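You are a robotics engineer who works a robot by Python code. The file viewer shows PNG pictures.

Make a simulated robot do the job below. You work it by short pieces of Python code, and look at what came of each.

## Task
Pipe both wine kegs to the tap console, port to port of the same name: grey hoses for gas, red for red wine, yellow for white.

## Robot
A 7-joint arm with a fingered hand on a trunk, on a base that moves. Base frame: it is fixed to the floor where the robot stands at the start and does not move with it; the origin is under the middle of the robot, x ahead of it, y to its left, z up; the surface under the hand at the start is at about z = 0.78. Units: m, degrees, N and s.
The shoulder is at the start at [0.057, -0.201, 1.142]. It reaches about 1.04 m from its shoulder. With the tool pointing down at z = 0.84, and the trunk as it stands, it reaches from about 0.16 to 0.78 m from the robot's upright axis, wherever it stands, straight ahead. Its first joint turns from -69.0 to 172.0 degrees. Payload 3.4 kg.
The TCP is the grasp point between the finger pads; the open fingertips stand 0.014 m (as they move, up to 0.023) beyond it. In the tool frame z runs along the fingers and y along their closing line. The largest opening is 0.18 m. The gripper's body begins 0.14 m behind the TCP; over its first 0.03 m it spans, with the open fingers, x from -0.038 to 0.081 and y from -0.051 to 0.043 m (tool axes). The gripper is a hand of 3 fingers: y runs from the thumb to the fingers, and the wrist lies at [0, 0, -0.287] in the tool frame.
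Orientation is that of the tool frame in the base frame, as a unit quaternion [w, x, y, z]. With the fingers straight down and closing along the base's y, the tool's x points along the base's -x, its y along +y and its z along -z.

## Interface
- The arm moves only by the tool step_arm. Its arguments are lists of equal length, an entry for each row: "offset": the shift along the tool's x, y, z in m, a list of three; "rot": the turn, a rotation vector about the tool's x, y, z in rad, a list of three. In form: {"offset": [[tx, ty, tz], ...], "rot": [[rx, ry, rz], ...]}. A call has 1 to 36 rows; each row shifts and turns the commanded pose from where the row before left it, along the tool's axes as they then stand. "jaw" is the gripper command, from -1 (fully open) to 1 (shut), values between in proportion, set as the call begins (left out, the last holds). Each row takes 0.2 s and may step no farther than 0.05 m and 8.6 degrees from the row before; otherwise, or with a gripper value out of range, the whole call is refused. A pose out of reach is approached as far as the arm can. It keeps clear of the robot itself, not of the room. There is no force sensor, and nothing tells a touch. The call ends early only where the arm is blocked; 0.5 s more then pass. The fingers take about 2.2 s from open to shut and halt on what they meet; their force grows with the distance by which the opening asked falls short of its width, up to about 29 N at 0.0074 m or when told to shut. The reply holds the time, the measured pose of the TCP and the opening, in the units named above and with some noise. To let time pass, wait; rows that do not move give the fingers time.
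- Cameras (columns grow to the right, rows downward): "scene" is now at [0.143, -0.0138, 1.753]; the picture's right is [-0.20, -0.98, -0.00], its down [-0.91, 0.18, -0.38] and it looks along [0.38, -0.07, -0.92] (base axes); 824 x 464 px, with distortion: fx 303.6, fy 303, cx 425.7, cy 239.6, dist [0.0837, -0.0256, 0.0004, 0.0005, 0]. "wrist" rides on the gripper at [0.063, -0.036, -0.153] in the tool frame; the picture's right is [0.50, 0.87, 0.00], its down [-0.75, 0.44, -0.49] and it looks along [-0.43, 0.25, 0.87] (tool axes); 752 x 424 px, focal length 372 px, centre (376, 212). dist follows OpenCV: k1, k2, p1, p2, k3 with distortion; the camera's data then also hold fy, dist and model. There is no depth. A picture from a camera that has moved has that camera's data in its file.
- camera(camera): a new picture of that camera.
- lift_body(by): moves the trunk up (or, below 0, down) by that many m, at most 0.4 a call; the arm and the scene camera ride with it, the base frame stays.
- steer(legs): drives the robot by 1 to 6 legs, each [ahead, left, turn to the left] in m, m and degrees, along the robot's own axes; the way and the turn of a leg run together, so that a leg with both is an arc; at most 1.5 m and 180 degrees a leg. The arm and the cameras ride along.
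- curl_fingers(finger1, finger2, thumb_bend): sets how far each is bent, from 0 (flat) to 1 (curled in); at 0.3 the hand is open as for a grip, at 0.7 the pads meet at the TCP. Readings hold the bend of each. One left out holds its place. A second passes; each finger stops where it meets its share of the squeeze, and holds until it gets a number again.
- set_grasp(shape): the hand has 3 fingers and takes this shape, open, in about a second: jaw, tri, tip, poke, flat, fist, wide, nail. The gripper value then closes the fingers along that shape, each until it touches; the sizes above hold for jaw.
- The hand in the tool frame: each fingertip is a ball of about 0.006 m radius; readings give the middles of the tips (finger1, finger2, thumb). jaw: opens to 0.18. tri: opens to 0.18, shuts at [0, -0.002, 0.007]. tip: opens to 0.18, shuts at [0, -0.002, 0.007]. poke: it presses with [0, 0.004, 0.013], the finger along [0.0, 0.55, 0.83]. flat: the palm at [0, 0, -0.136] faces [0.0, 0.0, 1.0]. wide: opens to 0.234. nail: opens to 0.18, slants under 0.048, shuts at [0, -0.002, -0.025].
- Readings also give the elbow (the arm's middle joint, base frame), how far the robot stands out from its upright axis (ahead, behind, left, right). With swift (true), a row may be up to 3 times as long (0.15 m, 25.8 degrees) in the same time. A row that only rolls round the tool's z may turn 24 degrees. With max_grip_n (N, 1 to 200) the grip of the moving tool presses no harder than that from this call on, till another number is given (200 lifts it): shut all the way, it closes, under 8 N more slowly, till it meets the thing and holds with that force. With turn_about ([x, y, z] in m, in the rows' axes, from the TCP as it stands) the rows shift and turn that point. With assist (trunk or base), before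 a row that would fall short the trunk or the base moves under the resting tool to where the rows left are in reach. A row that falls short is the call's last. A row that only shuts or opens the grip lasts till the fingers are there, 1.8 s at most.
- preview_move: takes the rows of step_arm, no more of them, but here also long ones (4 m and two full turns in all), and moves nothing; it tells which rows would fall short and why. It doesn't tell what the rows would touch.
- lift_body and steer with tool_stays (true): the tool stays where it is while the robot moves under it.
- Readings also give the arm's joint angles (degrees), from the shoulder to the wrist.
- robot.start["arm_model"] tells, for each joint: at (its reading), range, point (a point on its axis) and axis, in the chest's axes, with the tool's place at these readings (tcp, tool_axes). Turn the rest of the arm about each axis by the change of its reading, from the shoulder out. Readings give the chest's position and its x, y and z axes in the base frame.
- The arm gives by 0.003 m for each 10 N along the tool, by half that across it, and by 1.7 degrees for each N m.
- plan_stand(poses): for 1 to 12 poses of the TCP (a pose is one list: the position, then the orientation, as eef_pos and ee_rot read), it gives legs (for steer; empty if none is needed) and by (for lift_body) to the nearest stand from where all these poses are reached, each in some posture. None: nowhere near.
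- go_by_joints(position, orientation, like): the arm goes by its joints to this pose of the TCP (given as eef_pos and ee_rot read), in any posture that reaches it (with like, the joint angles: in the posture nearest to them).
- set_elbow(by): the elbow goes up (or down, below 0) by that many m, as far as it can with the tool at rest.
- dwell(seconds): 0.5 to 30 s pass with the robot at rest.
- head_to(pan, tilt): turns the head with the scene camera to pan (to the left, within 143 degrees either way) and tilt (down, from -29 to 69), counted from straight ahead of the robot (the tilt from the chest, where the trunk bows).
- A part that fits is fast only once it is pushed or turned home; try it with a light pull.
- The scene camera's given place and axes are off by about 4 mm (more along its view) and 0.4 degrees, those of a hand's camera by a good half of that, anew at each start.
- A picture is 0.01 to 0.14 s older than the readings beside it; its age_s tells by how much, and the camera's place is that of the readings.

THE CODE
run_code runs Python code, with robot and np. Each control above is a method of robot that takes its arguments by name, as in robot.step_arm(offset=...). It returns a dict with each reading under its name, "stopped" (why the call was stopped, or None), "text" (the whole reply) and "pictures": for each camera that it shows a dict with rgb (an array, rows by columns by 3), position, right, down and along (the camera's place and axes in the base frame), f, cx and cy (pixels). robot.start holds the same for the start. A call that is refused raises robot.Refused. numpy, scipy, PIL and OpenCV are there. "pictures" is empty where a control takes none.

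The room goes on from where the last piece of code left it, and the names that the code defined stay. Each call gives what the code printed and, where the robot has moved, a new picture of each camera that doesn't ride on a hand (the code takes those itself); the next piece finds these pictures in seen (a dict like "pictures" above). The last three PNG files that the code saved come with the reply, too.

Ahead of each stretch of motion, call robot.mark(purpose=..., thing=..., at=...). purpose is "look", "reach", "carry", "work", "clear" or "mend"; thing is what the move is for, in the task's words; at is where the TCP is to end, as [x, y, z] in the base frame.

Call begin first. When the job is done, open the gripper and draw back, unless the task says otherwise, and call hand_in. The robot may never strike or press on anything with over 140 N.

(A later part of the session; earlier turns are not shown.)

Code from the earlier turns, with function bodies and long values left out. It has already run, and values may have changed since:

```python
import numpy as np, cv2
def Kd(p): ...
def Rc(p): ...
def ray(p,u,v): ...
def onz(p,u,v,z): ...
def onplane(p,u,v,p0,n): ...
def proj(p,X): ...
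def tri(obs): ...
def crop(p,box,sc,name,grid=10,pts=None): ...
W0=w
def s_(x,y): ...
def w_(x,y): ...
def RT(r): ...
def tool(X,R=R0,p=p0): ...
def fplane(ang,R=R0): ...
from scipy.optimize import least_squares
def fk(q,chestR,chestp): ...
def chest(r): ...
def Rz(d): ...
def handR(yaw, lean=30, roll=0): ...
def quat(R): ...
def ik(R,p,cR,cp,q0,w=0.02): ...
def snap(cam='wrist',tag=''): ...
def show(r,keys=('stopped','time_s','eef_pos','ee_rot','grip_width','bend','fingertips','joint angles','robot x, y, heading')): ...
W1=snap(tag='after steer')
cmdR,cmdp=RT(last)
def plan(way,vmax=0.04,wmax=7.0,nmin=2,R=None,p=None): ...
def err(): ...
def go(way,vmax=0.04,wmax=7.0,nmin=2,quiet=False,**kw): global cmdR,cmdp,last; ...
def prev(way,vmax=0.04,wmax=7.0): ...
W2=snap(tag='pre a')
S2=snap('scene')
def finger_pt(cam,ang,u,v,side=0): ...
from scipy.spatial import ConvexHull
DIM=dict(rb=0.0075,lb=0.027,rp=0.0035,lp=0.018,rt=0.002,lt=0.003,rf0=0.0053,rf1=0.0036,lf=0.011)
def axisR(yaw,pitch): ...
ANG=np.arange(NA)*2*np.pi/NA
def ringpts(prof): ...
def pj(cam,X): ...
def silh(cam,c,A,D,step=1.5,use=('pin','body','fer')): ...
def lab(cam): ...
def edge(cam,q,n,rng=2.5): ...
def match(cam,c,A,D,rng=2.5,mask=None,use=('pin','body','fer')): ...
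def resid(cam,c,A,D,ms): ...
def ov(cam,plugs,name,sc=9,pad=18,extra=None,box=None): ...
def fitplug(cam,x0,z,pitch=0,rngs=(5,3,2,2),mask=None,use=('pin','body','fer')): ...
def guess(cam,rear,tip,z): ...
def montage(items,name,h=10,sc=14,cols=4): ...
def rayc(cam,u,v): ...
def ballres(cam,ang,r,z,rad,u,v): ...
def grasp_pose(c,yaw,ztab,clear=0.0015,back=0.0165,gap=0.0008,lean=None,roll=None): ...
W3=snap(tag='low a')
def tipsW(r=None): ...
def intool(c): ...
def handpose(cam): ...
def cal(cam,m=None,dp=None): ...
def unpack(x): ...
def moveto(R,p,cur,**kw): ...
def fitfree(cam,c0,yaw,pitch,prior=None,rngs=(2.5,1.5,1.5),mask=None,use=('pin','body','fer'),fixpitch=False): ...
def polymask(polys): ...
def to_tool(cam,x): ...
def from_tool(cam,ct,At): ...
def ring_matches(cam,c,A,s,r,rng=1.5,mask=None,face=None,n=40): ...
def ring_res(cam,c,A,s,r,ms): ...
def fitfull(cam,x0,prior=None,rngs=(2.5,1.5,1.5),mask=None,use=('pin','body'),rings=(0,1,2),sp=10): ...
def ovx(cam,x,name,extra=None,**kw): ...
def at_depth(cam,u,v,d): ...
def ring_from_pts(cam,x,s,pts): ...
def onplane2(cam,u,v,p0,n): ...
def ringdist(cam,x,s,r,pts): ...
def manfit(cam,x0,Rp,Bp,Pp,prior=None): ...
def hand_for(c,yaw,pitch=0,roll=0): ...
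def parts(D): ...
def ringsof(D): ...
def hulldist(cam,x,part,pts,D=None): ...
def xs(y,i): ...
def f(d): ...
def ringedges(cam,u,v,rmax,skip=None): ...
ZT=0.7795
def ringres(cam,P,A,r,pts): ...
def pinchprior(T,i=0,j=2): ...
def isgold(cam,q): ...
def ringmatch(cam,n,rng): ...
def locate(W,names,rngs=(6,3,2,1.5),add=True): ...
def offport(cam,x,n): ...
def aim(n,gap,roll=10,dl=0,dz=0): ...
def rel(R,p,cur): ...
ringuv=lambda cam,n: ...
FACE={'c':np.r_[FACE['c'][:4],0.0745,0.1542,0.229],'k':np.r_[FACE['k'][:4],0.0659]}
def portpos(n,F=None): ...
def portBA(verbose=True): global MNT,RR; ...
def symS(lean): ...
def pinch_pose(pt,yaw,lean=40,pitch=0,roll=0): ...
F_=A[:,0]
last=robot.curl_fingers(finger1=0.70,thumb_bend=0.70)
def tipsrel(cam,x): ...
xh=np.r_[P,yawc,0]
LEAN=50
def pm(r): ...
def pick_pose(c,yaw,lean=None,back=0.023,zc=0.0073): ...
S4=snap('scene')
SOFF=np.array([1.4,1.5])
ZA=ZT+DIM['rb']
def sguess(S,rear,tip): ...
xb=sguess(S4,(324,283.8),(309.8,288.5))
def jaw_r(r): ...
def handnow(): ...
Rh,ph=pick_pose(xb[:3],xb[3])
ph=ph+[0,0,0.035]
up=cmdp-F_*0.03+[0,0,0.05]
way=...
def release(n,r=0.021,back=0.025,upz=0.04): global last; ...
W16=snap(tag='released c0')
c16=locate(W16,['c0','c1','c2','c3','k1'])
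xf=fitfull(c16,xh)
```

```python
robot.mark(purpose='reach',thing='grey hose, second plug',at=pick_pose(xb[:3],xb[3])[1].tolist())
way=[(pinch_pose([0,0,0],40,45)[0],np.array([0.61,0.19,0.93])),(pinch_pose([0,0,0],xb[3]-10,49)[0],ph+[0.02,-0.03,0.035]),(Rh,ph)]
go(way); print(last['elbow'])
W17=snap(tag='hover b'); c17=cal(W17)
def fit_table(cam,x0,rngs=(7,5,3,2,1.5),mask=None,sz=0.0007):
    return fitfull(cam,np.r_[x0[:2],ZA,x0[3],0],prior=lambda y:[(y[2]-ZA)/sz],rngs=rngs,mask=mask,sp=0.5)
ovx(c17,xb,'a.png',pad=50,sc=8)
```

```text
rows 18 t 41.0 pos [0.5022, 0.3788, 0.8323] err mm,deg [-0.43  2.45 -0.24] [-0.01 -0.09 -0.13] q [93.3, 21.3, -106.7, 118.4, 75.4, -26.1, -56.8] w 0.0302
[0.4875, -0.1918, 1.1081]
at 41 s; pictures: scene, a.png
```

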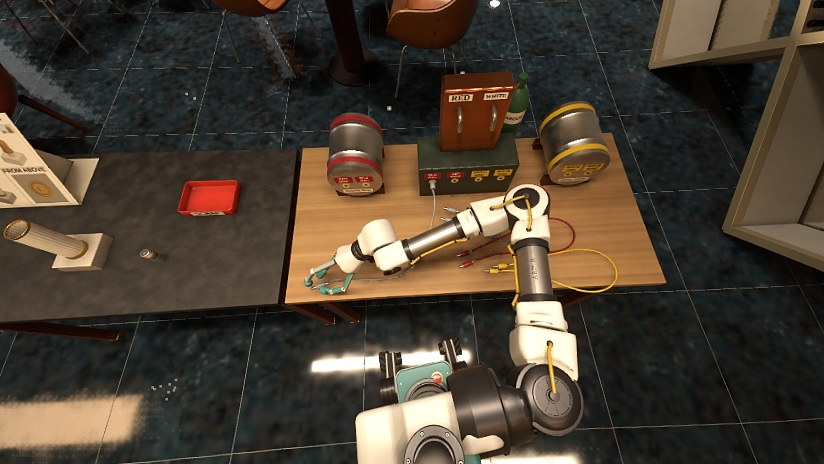

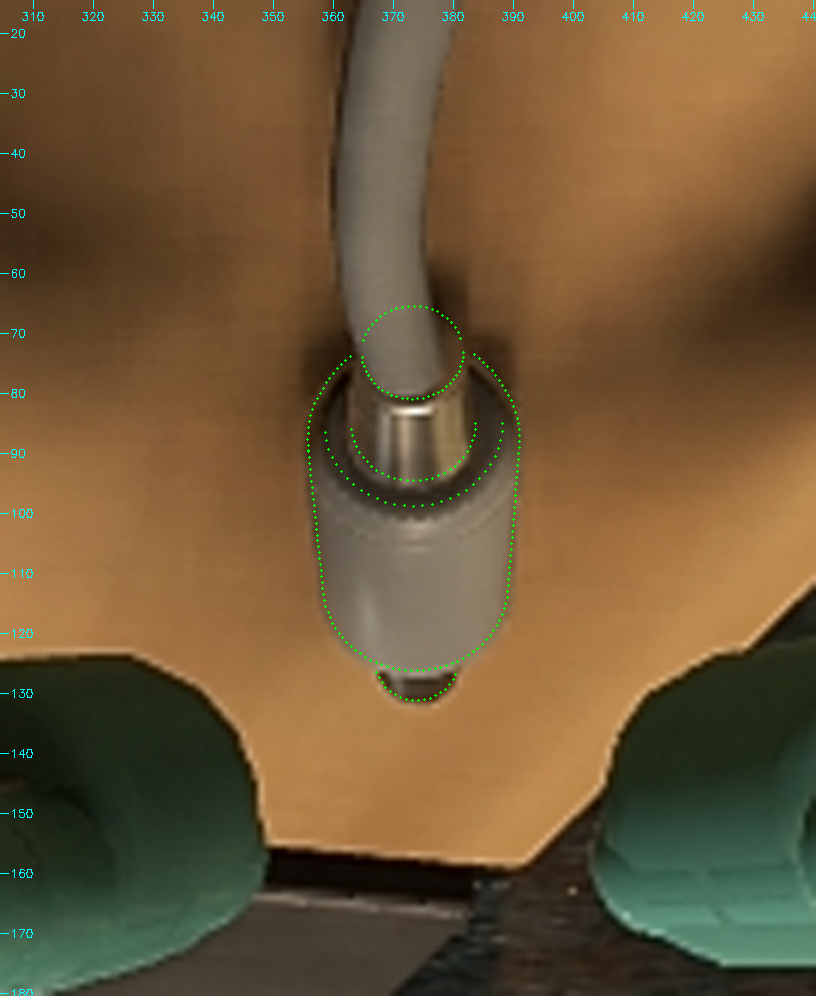

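```python
xf=fit_table(c17,xb,rngs=(3,2,1.5)); print(xf); print(fit_table(c17,xb,rngs=(3,2,1.5),sz=0.02))
xb=xf[0]
Rg,pg=pick_pose(xb[:3],xb[3])
go([rel(Rg,pg+[0,0,0.0003],(c17['R'],c17['p']))],vmax=0.010)
W18=snap(tag='low b'); c18=cal(W18)
def tipmask(cam,grow=1.0):
    """keep away from the three finger caps"""
    T=np.array(last['fingertips']); polys=[]
    for t,ang in zip(T,(30,150,-90)):
        e=np.array([np.cos(np.radians(ang)),np.sin(np.radians(ang)),0]); sdir=np.cross([0,0,1],e)
        d=-e*0.57+np.array([0,0,0.82]); n=e*0.82+np.array([0,0,0.57])
        X=[t+n*0.006+d*h+0.0122*(np.cos(a)*n+np.sin(a)*sdir) for h in(0.001,-0.018) for a in ANG[::2]]
        X+=[t+0.006*np.array([np.cos(a)*np.cos(b),np.sin(a)*np.cos(b),np.sin(b)]) for a in ANG[::4] for b in(-.6,0,.6,1.2)]
        uv=pj(cam,np.array(X)@cam['R'].T+cam['p']); polys.append(uv[ConvexHull(uv).vertices])
    return polymask(polys)
xf=fit_table(c18,xb,rngs=(4,3,2,1.5),mask=tipmask(c18)); print(xf); print(fit_table(c18,xb,rngs=(3,2,1.5),sz=0.02,mask=tipmask(c18)))
print(tipsrel(c18,xf[0]))
ovx(c18,xf[0],'a.png',pad=40,sc=9)
```

```text
(array([ 0.4997,  0.3976,  0.7891, 98.2331, -0.6783]), array([0.0001, 0.0006, 0.0003, 0.1418, 0.1728]), 152, np.float64(0.4632860696423872))
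(array([ 0.4998,  0.3963,  0.7897, 98.2917, -0.8518]), array([0.0001, 0.0007, 0.0003, 0.1387, 0.174 ]), 152, np.float64(0.431003726901838))
rows 6 t 42.6 pos [0.5036, 0.3734, 0.7995] err mm,deg [-0.53  0.42  1.46] [ 0.41 -0.11 -0.18] q [90.4, 21.1, -108.5, 116.1, 74.6, -24.3, -60.2] w 0.03
(array([ 0.4994,  0.398 ,  0.7894, 97.6209,  0.088 ]), array([0.0001, 0.0007, 0.0002, 0.166 , 0.1946]), 130, np.float64(0.4781452542334577))
(array([ 0.5   ,  0.3938,  0.7904, 98.0037,  0.1233]), array([0.0001, 0.0008, 0.0002, 0.1643, 0.2072]), 114, np.float64(0.47426365742072585))
[[-26.6  17.9  -2.3]
 [ -5.4  -0.8  22.5]
 [-25.5 -18.   -1.6]]
at 43 s; pictures: scene, a.png
```

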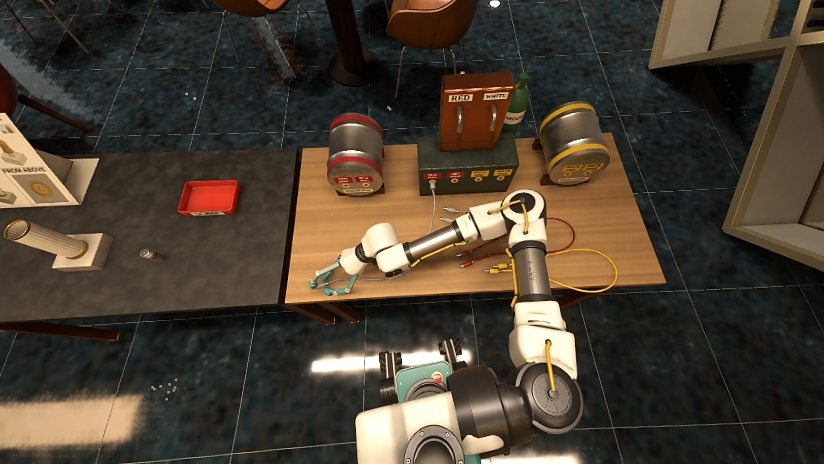

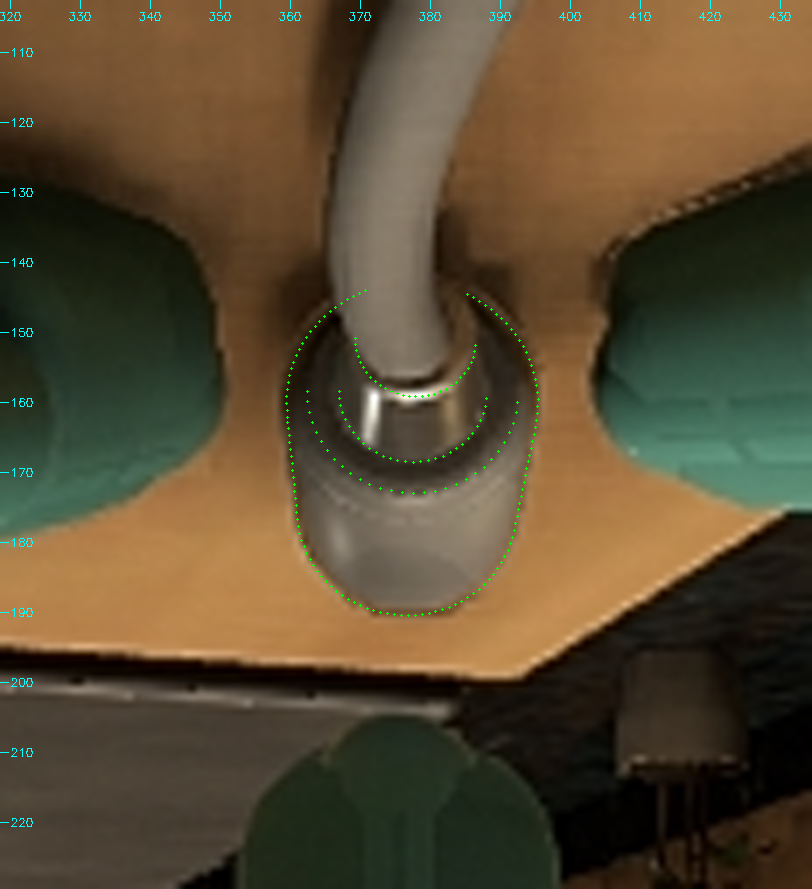

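```python
montage([(W17,391,159.3),(W18,392.3,199.8)],'a.png',h=12,sc=14,cols=2)
def tric(obs):
    A_=np.zeros((3,3));b=np.zeros(3)
    for c,u,v in obs:
        o,r=rayc(c,u,v); w_=1/np.linalg.norm(np.array([0.471,0.4995,0.7796])-o); M=(np.eye(3)-np.outer(r,r))*w_; A_+=M;b+=M@o
    return np.linalg.solve(A_,b)
CN=tric([(cal(W0),558.9,141.3),(cal(W1),531,78.3),(cal(W2),431,167.1),(cal(W3),403,220.8)]); print(CN)
for c,uv in((c17,(391,159.3)),(c18,(392.3,199.8))):
    X=onplane2(c,*uv,CN,[0,1,0]); print(X)
    for dz in (0,): 
        za=X[2]+DIM['rb']; r=fitfull(c,np.r_[xb[:2],za,98,0],prior=lambda y:[(y[2]-za)/0.00005],rngs=(4,3,2,1.5),sp=0.5,mask=tipmask(c))[0]; print(r,tipsrel(c,r))
```

```text
[0.471  0.5002 0.7801]
[0.4722 0.5002 0.7798]
[ 0.4993  0.4001  0.788  98.3018 -0.3545] [[-23.9  19.9  31.4]
 [ -3.2   0.6  56.3]
 [-23.6 -16.   32.1]]
[0.4713 0.5002 0.7803]
[ 0.4989  0.4013  0.7886 97.4579  0.3957] [[-29.9  17.8  -1.3]
 [ -8.6  -0.9  23.5]
 [-28.8 -18.1  -0.6]]
at 43 s; pictures: a.png
```

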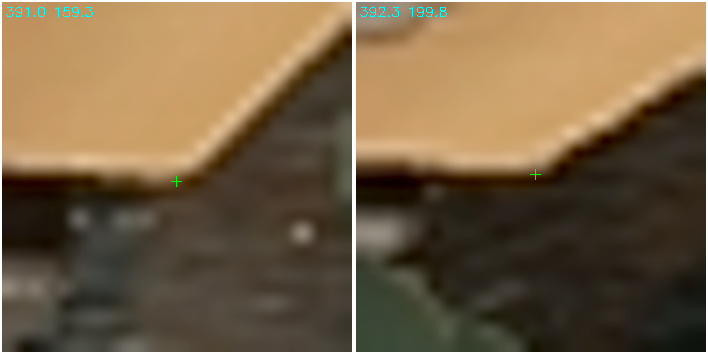

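```python
# tune the apparent radii on the seated plug
x=np.r_[portpos('c0')[0],-9,-0.5]; Dt=dict(DIM)
for it in range(3):
    A_=axisR(*x[3:]); ms=match(c16,x[:3],A_,Dt,1.5,None,('body',)); mr=[ring_matches(c16,x[:3],A_,*ringsof(Dt)[k],rng=1.3) for k in range(3)]
    P0=portpos('c0')[0]
    def f(y):
        D=dict(Dt); D.update(rb=y[5]/1000,r0=y[6]/1000,rf0=y[7]/1000,rf1=y[8]/1000); c=P0+y[:3]/1000; A_=axisR(y[3],y[4])
        r=np.concatenate([resid(c16,c,A_,D,ms)]+[ring_res(c16,c,A_,*ringsof(D)[k],mr[k]) for k in range(3)])/0.5
        return np.r_[np.sign(r)*np.sqrt(np.log1p(r**2)),y[:3]/0.3]
    s=least_squares(f,np.r_[0.1,0.1,0.1,x[3:],[Dt[k]*1000 for k in('rb','r0','rf0','rf1')]]); y=s.x
    Dt.update(rb=y[5]/1000,r0=y[6]/1000,rf0=y[7]/1000,rf1=y[8]/1000); x=np.r_[P0+y[:3]/1000,y[3:5]]
print(y,DIM)
DIM.update(rb=0.00845,r0=0.0069,rf0=0.0048,rf1=0.0038); RINGS=ringsof(DIM); ZT=0.7798; ZA=ZT+0.0084
Fb=Rz(98)[:,0]
go([(cmdR,cmdp+Fb*0.0035+[0,0,-0.0007])],vmax=0.004)
W19=snap(tag='low b2'); c19=cal(W19)
for sz in(0.0004,0.02):
    xf=fit_table(c19,np.r_[0.4994,0.3995,ZA,98,0],rngs=(4,3,2,1.5),mask=tipmask(c19),sz=sz); print(xf,tipsrel(c19,xf[0]))
```

```text
[-0.2583  0.0187 -0.4568 -8.7393 -1.6858  8.5542  6.6474  4.5591  3.9107] {'rb': 0.00825, 'lb': 0.028, 'rp': 0.004, 'lp': 0.018, 'rt': 0.0018, 'lt': 0.0014, 'rf0': np.float64(0.004766224920774898), 'rf1': np.float64(0.0036737105438770855), 'lf': 0.01, 'r0': np.float64(0.006827346874670891)}
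rows 2 t 43.5 pos [0.5025, 0.3757, 0.7993] err mm,deg [-1.14 -0.74  1.96] [ 0.41 -0.11 -0.18] q [90.2, 20.8, -108.4, 115.8, 74.1, -24.4, -59.7] w 0.0295
(array([ 0.4984,  0.4003,  0.7884, 97.9427, -0.1812]), array([0.0001, 0.0007, 0.0002, 0.1808, 0.1997]), 129, np.float64(0.49680495550932974)) [[-26.3  17.5  -0.4]
 [ -6.   -1.1  23. ]
 [-26.1 -18.1  -1.2]]
(array([ 0.4985,  0.4   ,  0.7884, 97.9638, -0.1879]), array([0.0001, 0.0007, 0.0002, 0.1808, 0.2011]), 128, np.float64(0.4972181081294479)) [[-26.   17.5  -0.4]
 [ -5.7  -1.1  23. ]
 [-25.9 -18.1  -1.2]]
at 44 s; pictures: scene
```

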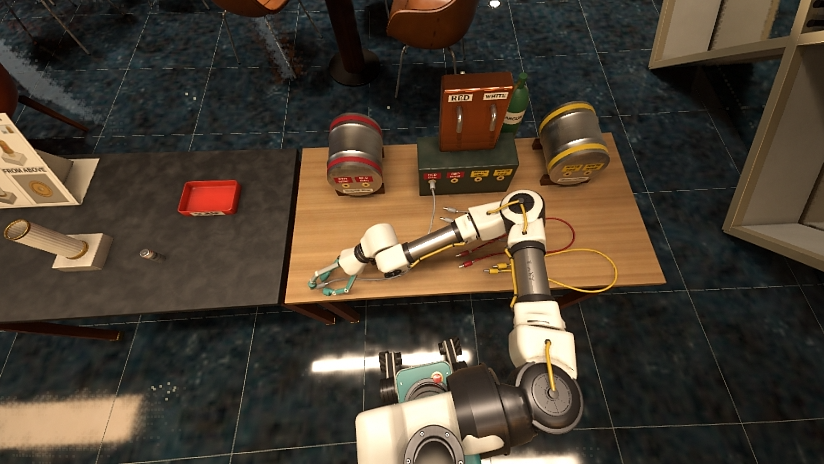

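```python
go([(cmdR,cmdp+Fb*0.0015+[0,0,-0.0025])],vmax=0.004)
W19=snap(tag='low b3'); c19=cal(W19)
xf=fit_table(c19,xf[0],rngs=(4,3,2,1.5),mask=tipmask(c19),sz=0.0007); print(xf,tipsrel(c19,xf[0]))
last=robot.curl_fingers(finger1=0.672,finger2=0.653,thumb_bend=0.672)
show(last)
W20=snap(tag='grip b'); c20=cal(W20)
def tipsC(cam): return np.array(last['fingertips'])@cam['R'].T+cam['p']
def fit_held(cam,x0,rngs=(3,2,1.5,1.5),sp=5):
    return fitfull(cam,x0,prior=pinchprior(tipsC(cam)),rngs=rngs,mask=tipmask(cam),sp=sp)
xg=fit_held(c20,xf[0],rngs=(4,3,2,1.5)); print(xg,tipsrel(c20,xg[0]))
ovx(c20,xg[0],'a.png',pad=25,sc=12)
```

```text
rows 2 t 44.6 pos [0.5026, 0.3769, 0.7996] err mm,deg [-0.84 -1.03  4.76] [ 0.34 -0.23 -0.3 ] q [90.0, 20.6, -108.3, 115.7, 73.5, -24.5, -59.3] w 0.0286
(array([ 0.4987,  0.3998,  0.7886, 97.9784, -0.237 ]), array([0.0001, 0.0007, 0.0002, 0.1716, 0.1932]), 130, np.float64(0.446361455994988)) [[-24.8  17.3  -0.4]
 [ -4.5  -1.2  23.1]
 [-24.7 -18.2  -1.1]]
{'stopped': None, 'time_s': 46.0, 'eef_pos': [0.5026, 0.3787, 0.7984], 'ee_rot': [0.187, -0.507, 0.749, 0.383], 'grip_width': 0.0093, 'bend': [0.68, 0.65, 0.64], 'fingertips': [[0.0129, 0.0019, 0.0053], [-0.0158, 0.0092, 0.0064], [-0.0003, -0.0183, 0.0057]], 'joint angles': [89.8, 20.5, -108.3, 115.6, 73.9, -24.3, -59.7], 'robot x, y, heading': [0.0576, 0.1173, -0.1]}
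(array([ 0.5021,  0.3928,  0.7898, 95.0234, -1.8339]), array([0.0002, 0.0014, 0.0003, 0.23  , 0.3497]), 75, np.float64(0.6990116580749783)) [[-16.9   9.2  -3.5]
 [  1.8   2.3  18.3]
 [-14.5 -14.8  -2.7]]
at 46 s; pictures: scene, a.png
```

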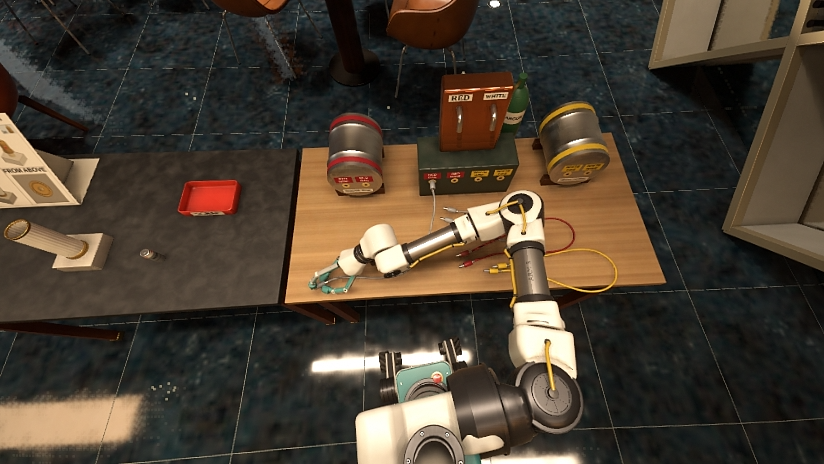

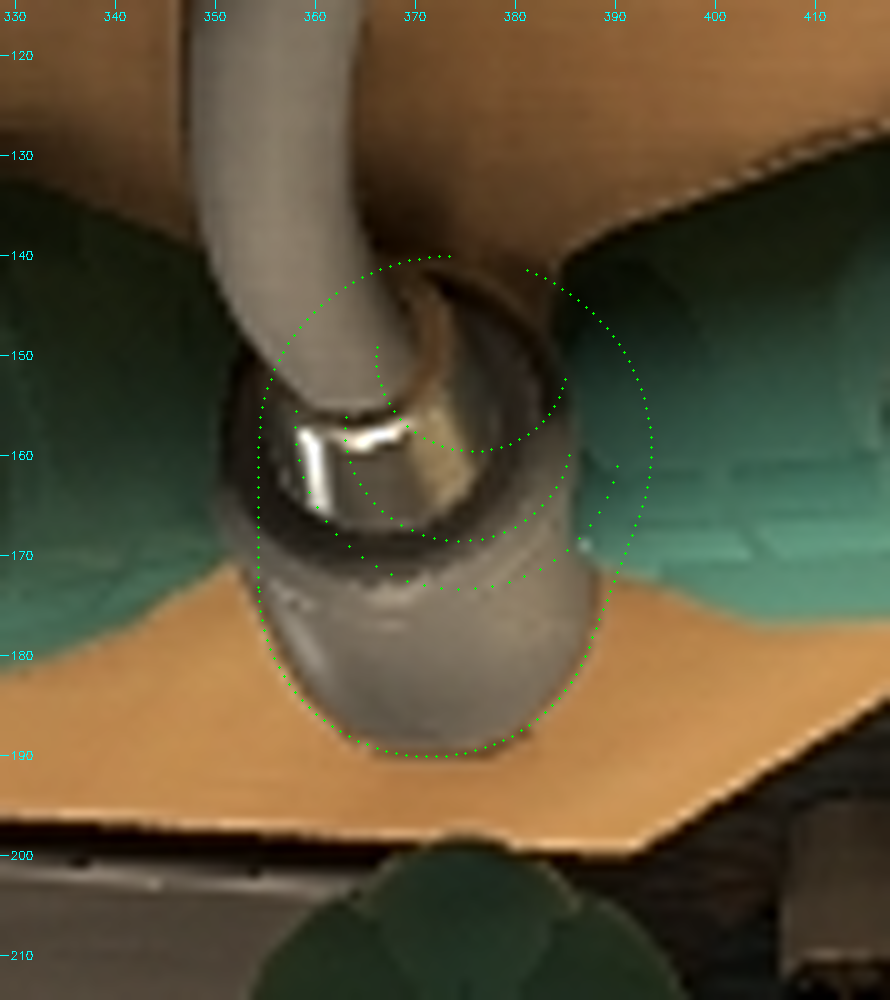

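```python
def init_from(cam,rim,base,front,T=None):
    """rough plug pose from the tops of the ferrule rim, of the rear edge and of the front rim"""
    T=tipsC(cam) if T is None else T
    def f(y):
        A_=axisR(y[3],y[4]); c=y[:3]/1000; vd=(cam['position']-c)@A_; e=np.r_[0,vd[1:]]/np.linalg.norm(vd[1:])
        X=np.array([[RINGS[2][0],0,0]+e*RINGS[2][1],[RINGS[0][0],0,0]+e*RINGS[0][1],e*DIM['rb']])@A_.T+c
        return np.r_[(pj(cam,X)-np.array([rim,base,front])).ravel(),pinchprior(T)(np.r_[c,y[3:]])]
    mid=(T[0]+T[2])/2; Fw=cam['R']@symS(LEAN)[:,0]
    s=least_squares(f,np.r_[(mid+Fw*0.023)*1000,np.degrees(np.arctan2(Fw[1],Fw[0])),np.degrees(np.arcsin(Fw[2]))]); return np.r_[s.x[:3]/1000,s.x[3:]]
Rp=[[(352,160),(355.5,168),(361,172),(368,173),(376,170),(382,163),(384,155)],[(357,162),(361,166.5),(367,168),(375,165),(379,157)],[(357,156),(364,158.5),(370,156),(373.5,149)]]
Bp=[(353.5,174),(357,182),(363,188),(372,190.3),(381,187.5),(386.5,180),(388.3,173),(373,141.3),(380,145)]
xg,sd,fu=manfit(c20,np.r_[0.4987,0.3998,0.7886,104,0],Rp,Bp,[]); print(xg,sd,fu.round(1)); print(tipsrel(c20,xg))
ovx(c20,xg,'a.png',pad=25,sc=12)
```

```text
[  0.5015   0.3959   0.7892 101.8848  -0.7312] [0.1971 1.116  0.2861 0.2346 0.2979] [-1.4 -0.3  0.6  0.6  0.1  0.4  2.6  0.1  0.2 -0.1  0.6  2.   1.8 -0.7 -2.4 -1.8 -0.4  0.3 -0.1 -0.1  0.1 -1.7 -0.3 -0.5 -0.8]
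[[-19.   11.2  -2.6]
 [ -0.8   2.   18.9]
 [-19.4 -12.9  -1.8]]
at 46 s; pictures: a.png
```

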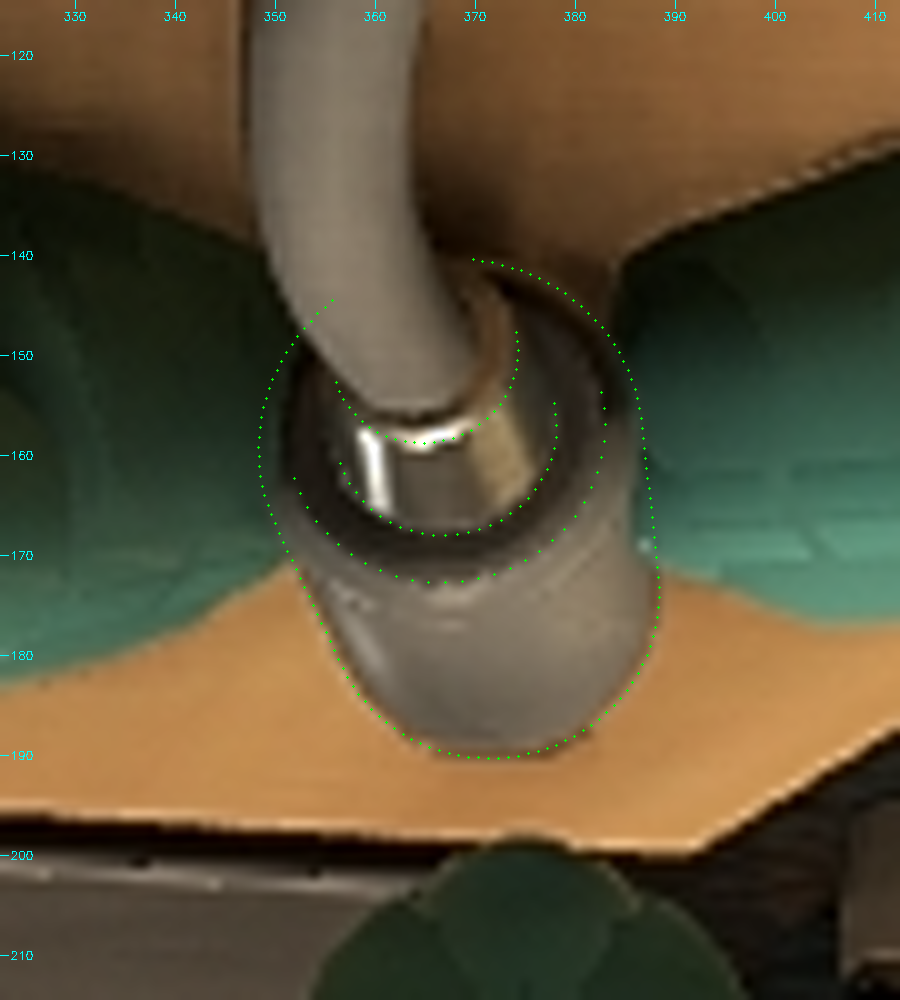

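```python
ct,At=to_tool(c20,xg)
robot.mark(purpose='carry',thing='grey hose, second plug to the red keg RED GAS port',at=hand_for(portpos('k1')[0],FACE['k'][3])[1].tolist())
go([(cmdR,cmdp+[0.012,-0.004,0.045])],vmax=0.018)
show(last)
W21=snap(tag='lift b'); c21=cal(W21)
ovx(c21,from_tool(c21,ct,At),'a.png',pad=25,sc=12)
```

```text
rows 4 t 47.5 pos [0.5144, 0.3755, 0.8397] err mm,deg [-1.04  1.57 -0.14] [0.19 0.34 0.15] q [96.1, 20.9, -107.1, 116.5, 84.1, -24.9, -63.9] w 0.0077
{'stopped': None, 'time_s': 47.5, 'eef_pos': [0.5144, 0.3755, 0.8397], 'ee_rot': [0.182, -0.509, 0.749, 0.383], 'grip_width': 0.0077, 'bend': [0.68, 0.65, 0.67], 'fingertips': [[0.0052, 0.0085, 0.0089], [-0.0158, 0.0092, 0.0064], [0.0003, -0.0139, 0.0075]], 'joint angles': [96.1, 20.9, -107.1, 116.5, 84.1, -24.9, -63.9], 'robot x, y, heading': [0.0577, 0.1173, -0.1]}
at 47 s; pictures: scene, a.png
```

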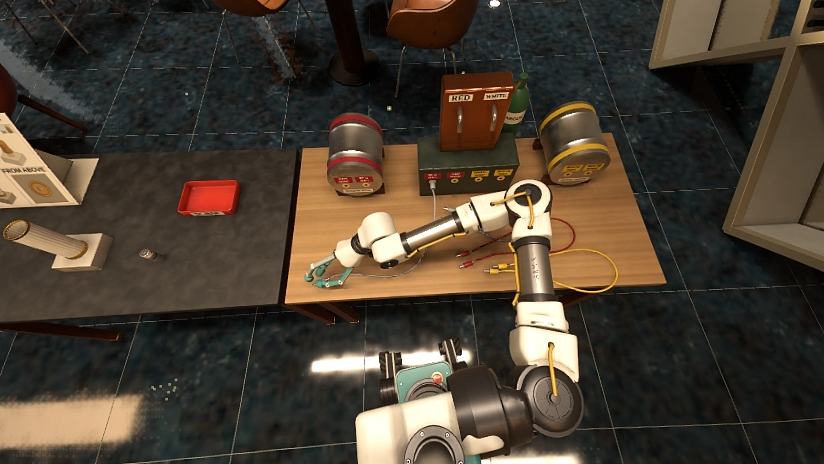

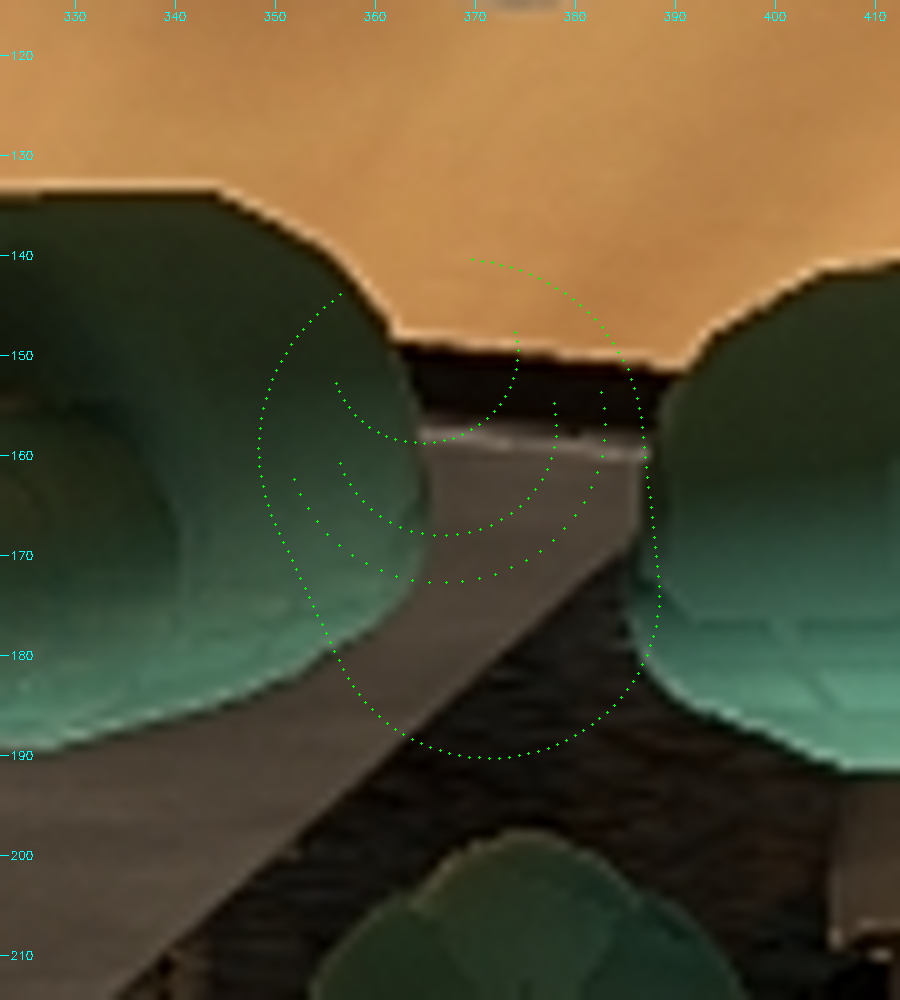

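```python
crop(W21,(0,0,752,424),2,'a.png',grid=50,pts=pj(c21,tipsC(c21)))
crop(seen['scene'],(280,220,440,320),8,'b.png')
```

```text
at 47 s; pictures: a.png, b.png
```

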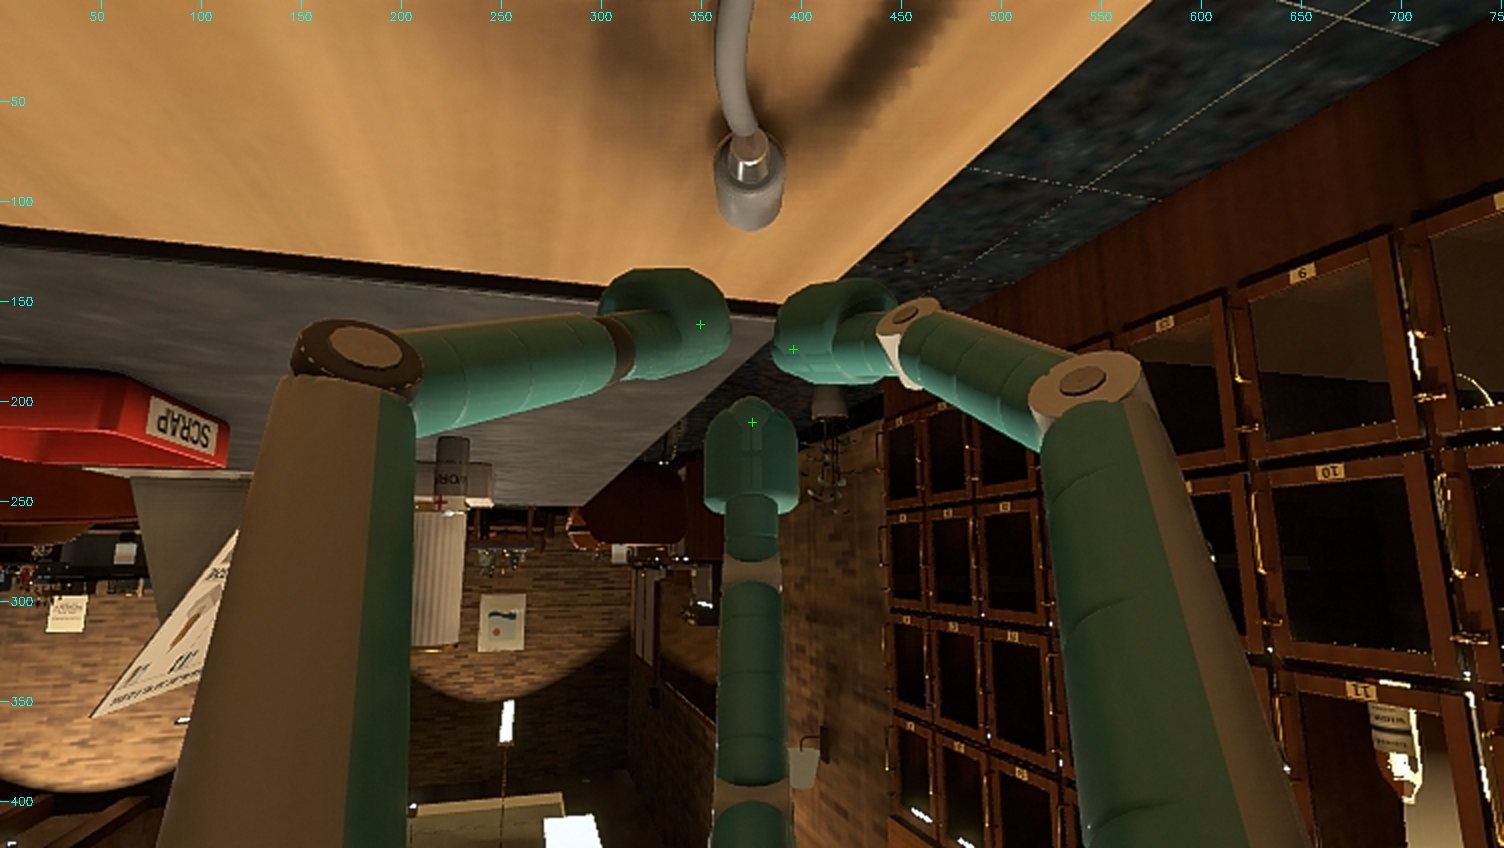

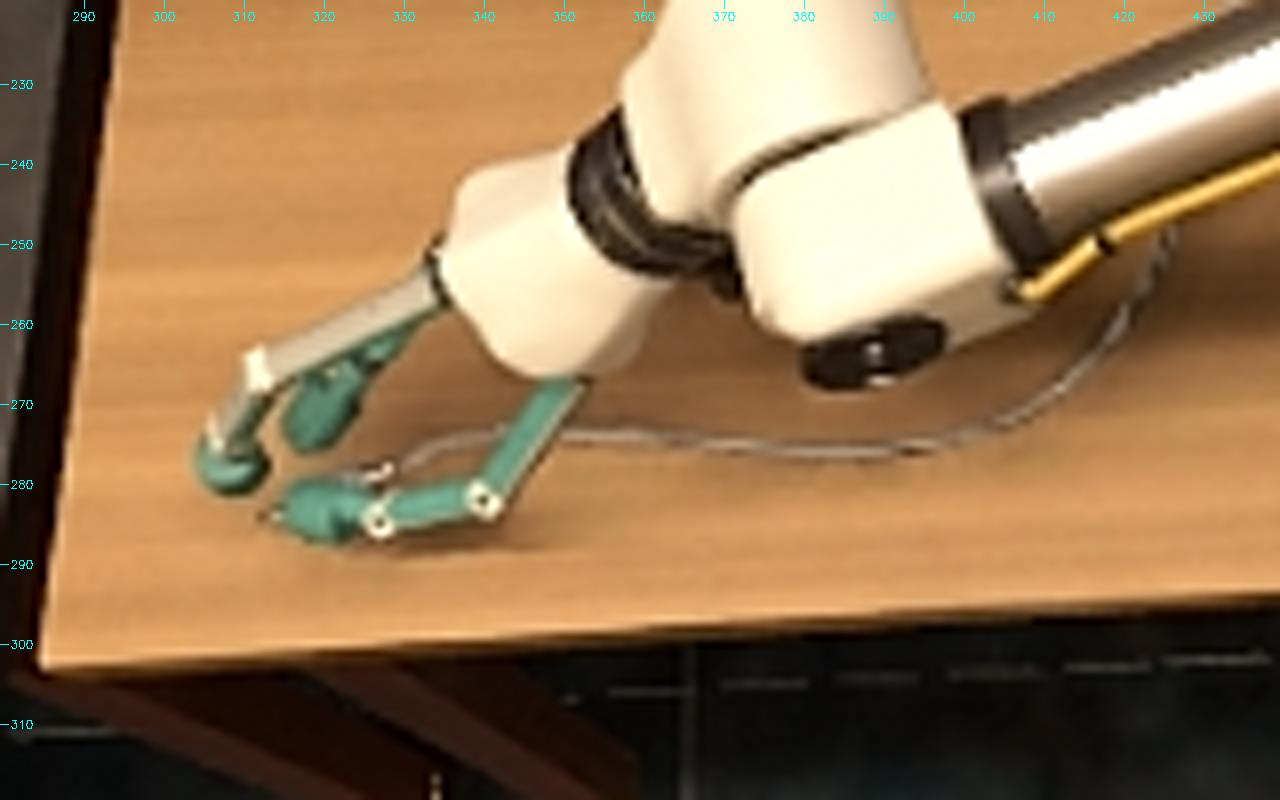

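```python
DIM.update(rb=0.0083,r0=0.00683,rf0=0.00477,rf1=0.0037); RINGS=ringsof(DIM)
def init_table(cam,rim,base,front,z):
    def f(y):
        A_=axisR(y[2],0); c=np.r_[y[:2]/1000,z]; vd=(cam['position']-c)@A_; e=np.r_[0,vd[1:]]/np.linalg.norm(vd[1:])
        X=np.array([[RINGS[2][0],0,0]+e*RINGS[2][1],[RINGS[0][0],0,0]+e*RINGS[0][1],e*DIM['rb']])@A_.T+c
        return (pj(cam,X)-np.array([rim,base,front])).ravel()
    p_=onplane2(cam,*front,[0,0,z+0.008],[0,0,1]); Fw=cam['R']@symS(LEAN)[:,0]
    s=least_squares(f,np.r_[p_[:2]*1000,np.degrees(np.arctan2(Fw[1],Fw[0]))]); return np.r_[s.x[:2]/1000,z,s.x[2],0]
ZA=0.789
x=init_table(c21,(374,76),(374,93),(375,115.5),ZA); print(x)
for sz in (0.0003,0.02):
    xf=fit_table(c21,x,rngs=(3,2,1.5),sz=sz); print(xf)
ovx(c21,xf[0],'a.png',pad=25,sc=12)
for nm,c in (('W17',c17),('W18',c18),('W19',c19)):
    print(nm,fit_table(c,np.r_[0.499,0.398,ZA,98,0],rngs=(4,3,2,1.5),sz=0.02)[0])
```

```text
[ 0.5105  0.401   0.789  99.1937  0.    ]
(array([  0.51  ,   0.4017,   0.7894, 100.5486,  -0.4334]), array([0.0001, 0.0005, 0.0003, 0.2885, 0.434 ]), 79, np.float64(0.7754895890569387))
(array([ 0.5115,  0.3945,  0.7936, 98.8304, -0.0707]), array([0.0002, 0.0008, 0.0005, 0.3019, 0.4596]), 82, np.float64(0.604283657397424))
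W17 [ 0.4997  0.3973  0.7892 98.3239 -0.7647]
W18 [ 0.4994  0.3975  0.7895 97.8747 -0.2699]
W19 [ 0.4992  0.3966  0.7895 98.0012 -0.2241]
at 47 s; pictures: a.png
```

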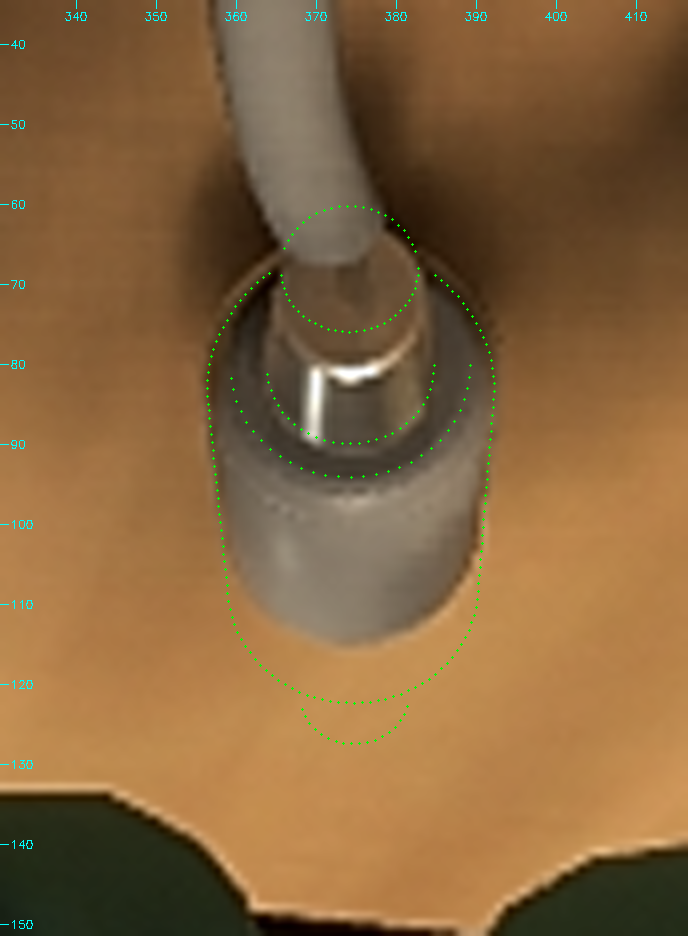

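```python
W22=snap(tag='after slip'); c22=cal(W22); print(W21['age_s'],W22['age_s'],W22['position'],W21['position'])
crop(W22,(280,0,480,230),5,'a.png')
r=robot.preview_move(offset=[[0,0,0]],rot=[[0,0,0]]); print(r['text']); print(tipsC(c22))
```

```text
0.044 0.012 [0.5384 0.2128 0.8817] [0.5383 0.2127 0.8817]
every row is in reach
fingertips at the last pose, as now bent (base frame): [[0.502, 0.375, 0.829], [0.512, 0.391, 0.849], [0.523, 0.378, 0.83]]
[[0.5033 0.3802 0.8338]
 [0.5116 0.3915 0.8496]
 [0.5257 0.378  0.8293]]
at 48 s; pictures: scene, a.png
```

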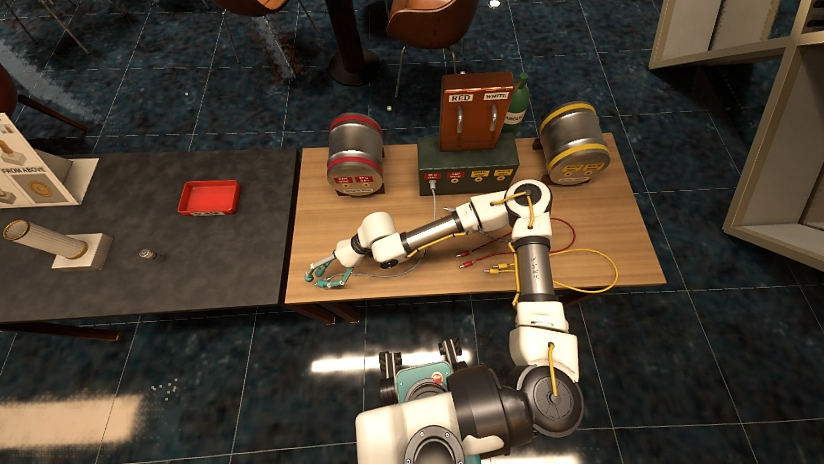

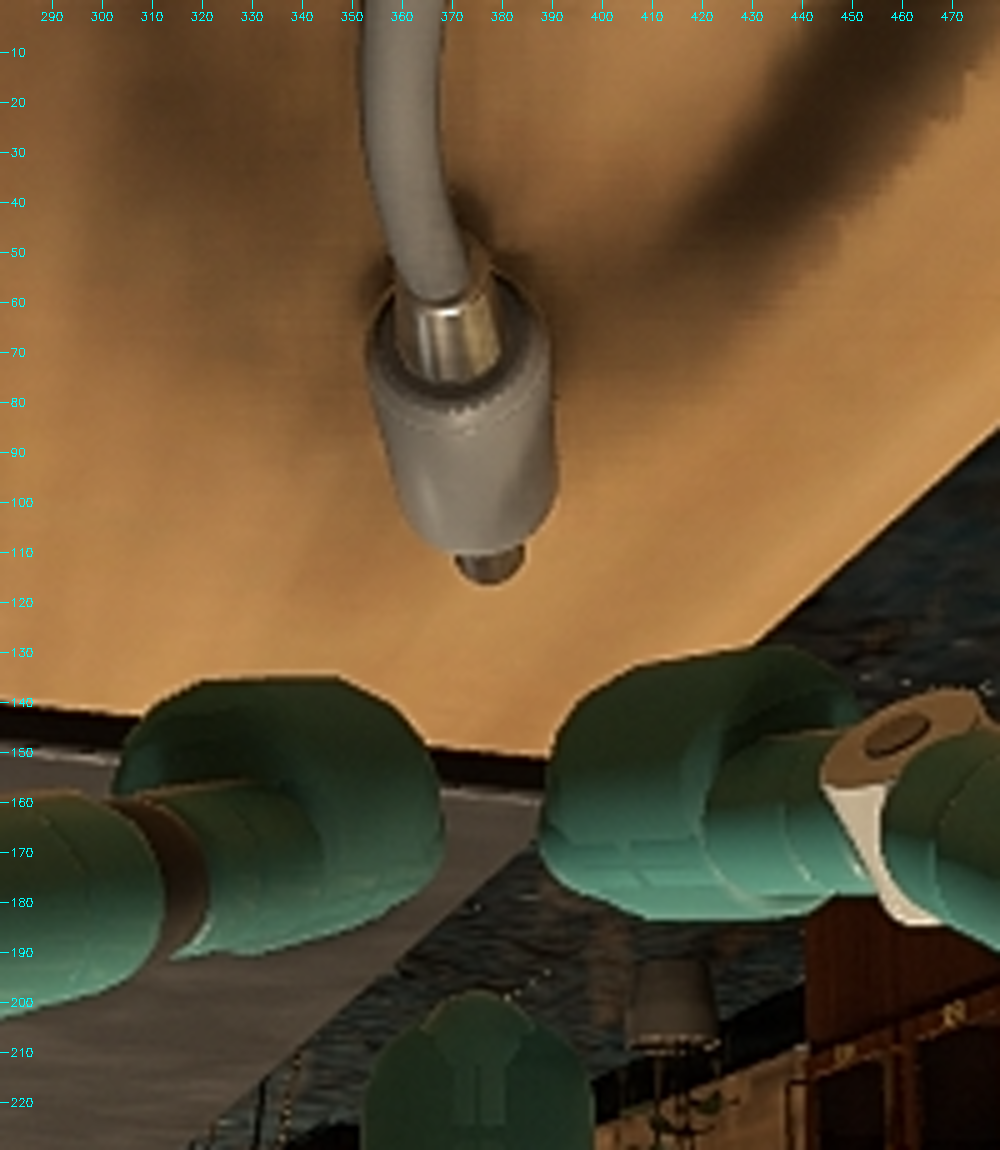

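```python
x=init_table(c22,(370,61),(371,79.5),(375,110.3),ZA)
xf=fit_table(c22,x,rngs=(3,2,1.5),sz=0.001); print(xf); xb=xf[0]
LEAN=40; ROPEN=0.020; ZBALL=0.7882
def pick_pose(c,yaw,lean=None,back=0.0165,dz=0):
    lean=LEAN if lean is None else lean
    R=axisR(yaw,0)@symS(lean).T
    return R,np.r_[c[:2],ZBALL+dz]-Rz(yaw)[:,0]*(back+0.0015)-R@pm(ROPEN)
Rg,pg=pick_pose(xb[:3],xb[3])
robot.mark(purpose='mend',thing='grey hose, second plug',at=pg.tolist())
cur=(c22['R'],c22['p'])
go([rel(Rg,pg+[0,0,0.018],cur),rel(Rg,pg,cur)],vmax=0.010,wmax=4,jaw=jaw_r(ROPEN))
show(last)
W23=snap(tag='low b4'); c23=cal(W23)
for sz in(0.0007,0.02):
    xf=fit_table(c23,xb,rngs=(5,4,3,2,1.5),mask=tipmask(c23),sz=sz); print(xf,tipsrel(c23,xf[0]))
print(tipsC(c23))
ovx(c23,xf[0],'a.png',pad=30,sc=10)
```

```text
(array([  0.512 ,   0.3898,   0.7894, 103.2331,  -0.6245]), array([0.0001, 0.0006, 0.0003, 0.1387, 0.1798]), 158, np.float64(0.4918319115826364))
rows 7 t 49.9 pos [0.5147, 0.3751, 0.8003] err mm,deg [-1.95  0.95  0.12] [ 0.2   0.07 -0.14] q [97.9, 14.4, -108.2, 110.8, 90.6, -33.5, -70.0] w 0.0275
{'stopped': None, 'time_s': 49.9, 'eef_pos': [0.5147, 0.3751, 0.8003], 'ee_rot': [0.138, -0.559, 0.756, 0.313], 'grip_width': 0.0275, 'bend': [0.64, 0.64, 0.64], 'fingertips': [[0.0183, 0.0107, 0.0069], [-0.0178, 0.0102, 0.007], [-0.0002, -0.0203, 0.0068]], 'joint angles': [97.9, 14.4, -108.2, 110.8, 90.6, -33.5, -70.0], 'robot x, y, heading': [0.0577, 0.1174, -0.1]}
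(array([  0.5121,   0.3892,   0.7898, 103.1808,  -0.9343]), array([0.0001, 0.0005, 0.0002, 0.1365, 0.1624]), 150, np.float64(0.44834323535244647)) [[-17.6  18.6  -2.2]
 [  5.8  -0.   18.1]
 [-17.5 -17.5  -1.7]]
(array([  0.5122,   0.3888,   0.79  , 103.2163,  -1.0309]), array([0.0001, 0.0005, 0.0002, 0.1361, 0.1647]), 153, np.float64(0.43478415913443674)) [[-17.2  18.6  -2.4]
 [  6.2  -0.   17.9]
 [-17.1 -17.5  -1.9]]
[[0.4981 0.3678 0.7879]
 [0.5107 0.3952 0.8077]
 [0.5332 0.3762 0.7884]]
at 50 s; pictures: scene, a.png
```

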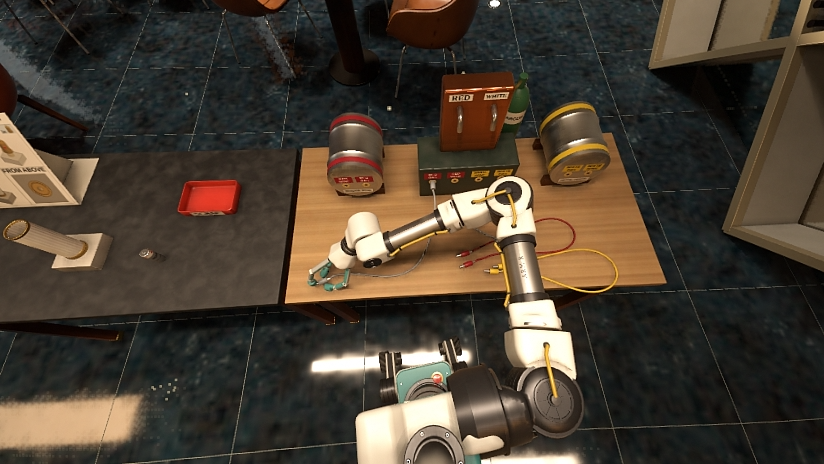

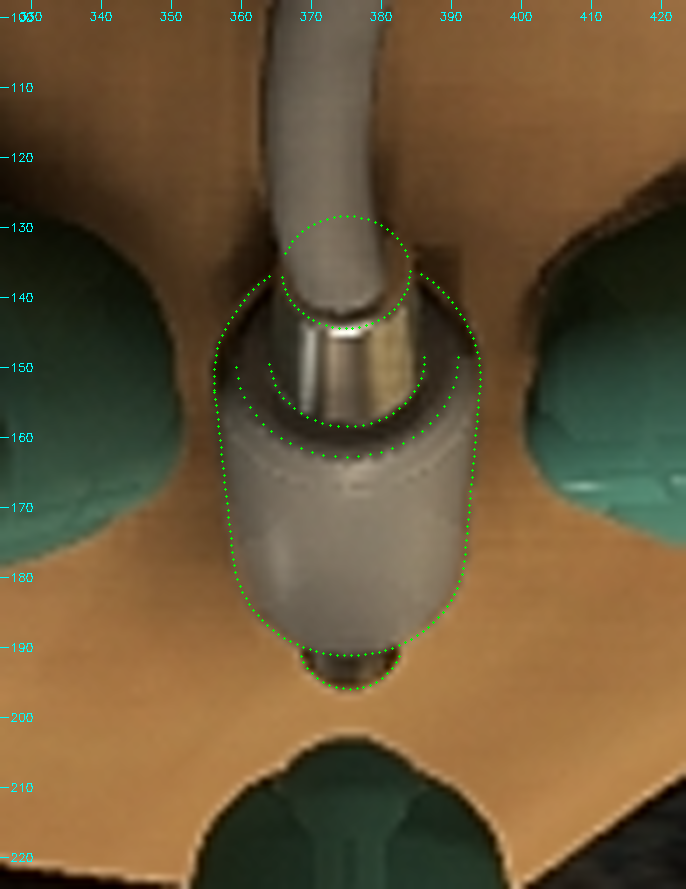

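```python
xt=xf[0]
last=robot.curl_fingers(finger1=0.70,finger2=0.645,thumb_bend=0.70)
show(last)
W24=snap(tag='grip b2'); c24=cal(W24)
crop(W24,(320,110,450,230),9,'a.png',pts=pj(c24,tipsC(c24)))
```

```text
{'stopped': None, 'time_s': 50.8, 'eef_pos': [0.5147, 0.3758, 0.7991], 'ee_rot': [0.138, -0.559, 0.755, 0.313], 'grip_width': 0.0103, 'bend': [0.66, 0.64, 0.69], 'fingertips': [[0.0125, 0.0086, 0.0105], [-0.0171, 0.0097, 0.0069], [0.0001, -0.0146, 0.01]], 'joint angles': [97.9, 14.5, -108.3, 110.9, 90.3, -33.4, -69.8], 'robot x, y, heading': [0.0577, 0.1173, -0.1]}
at 51 s; pictures: scene, a.png
```

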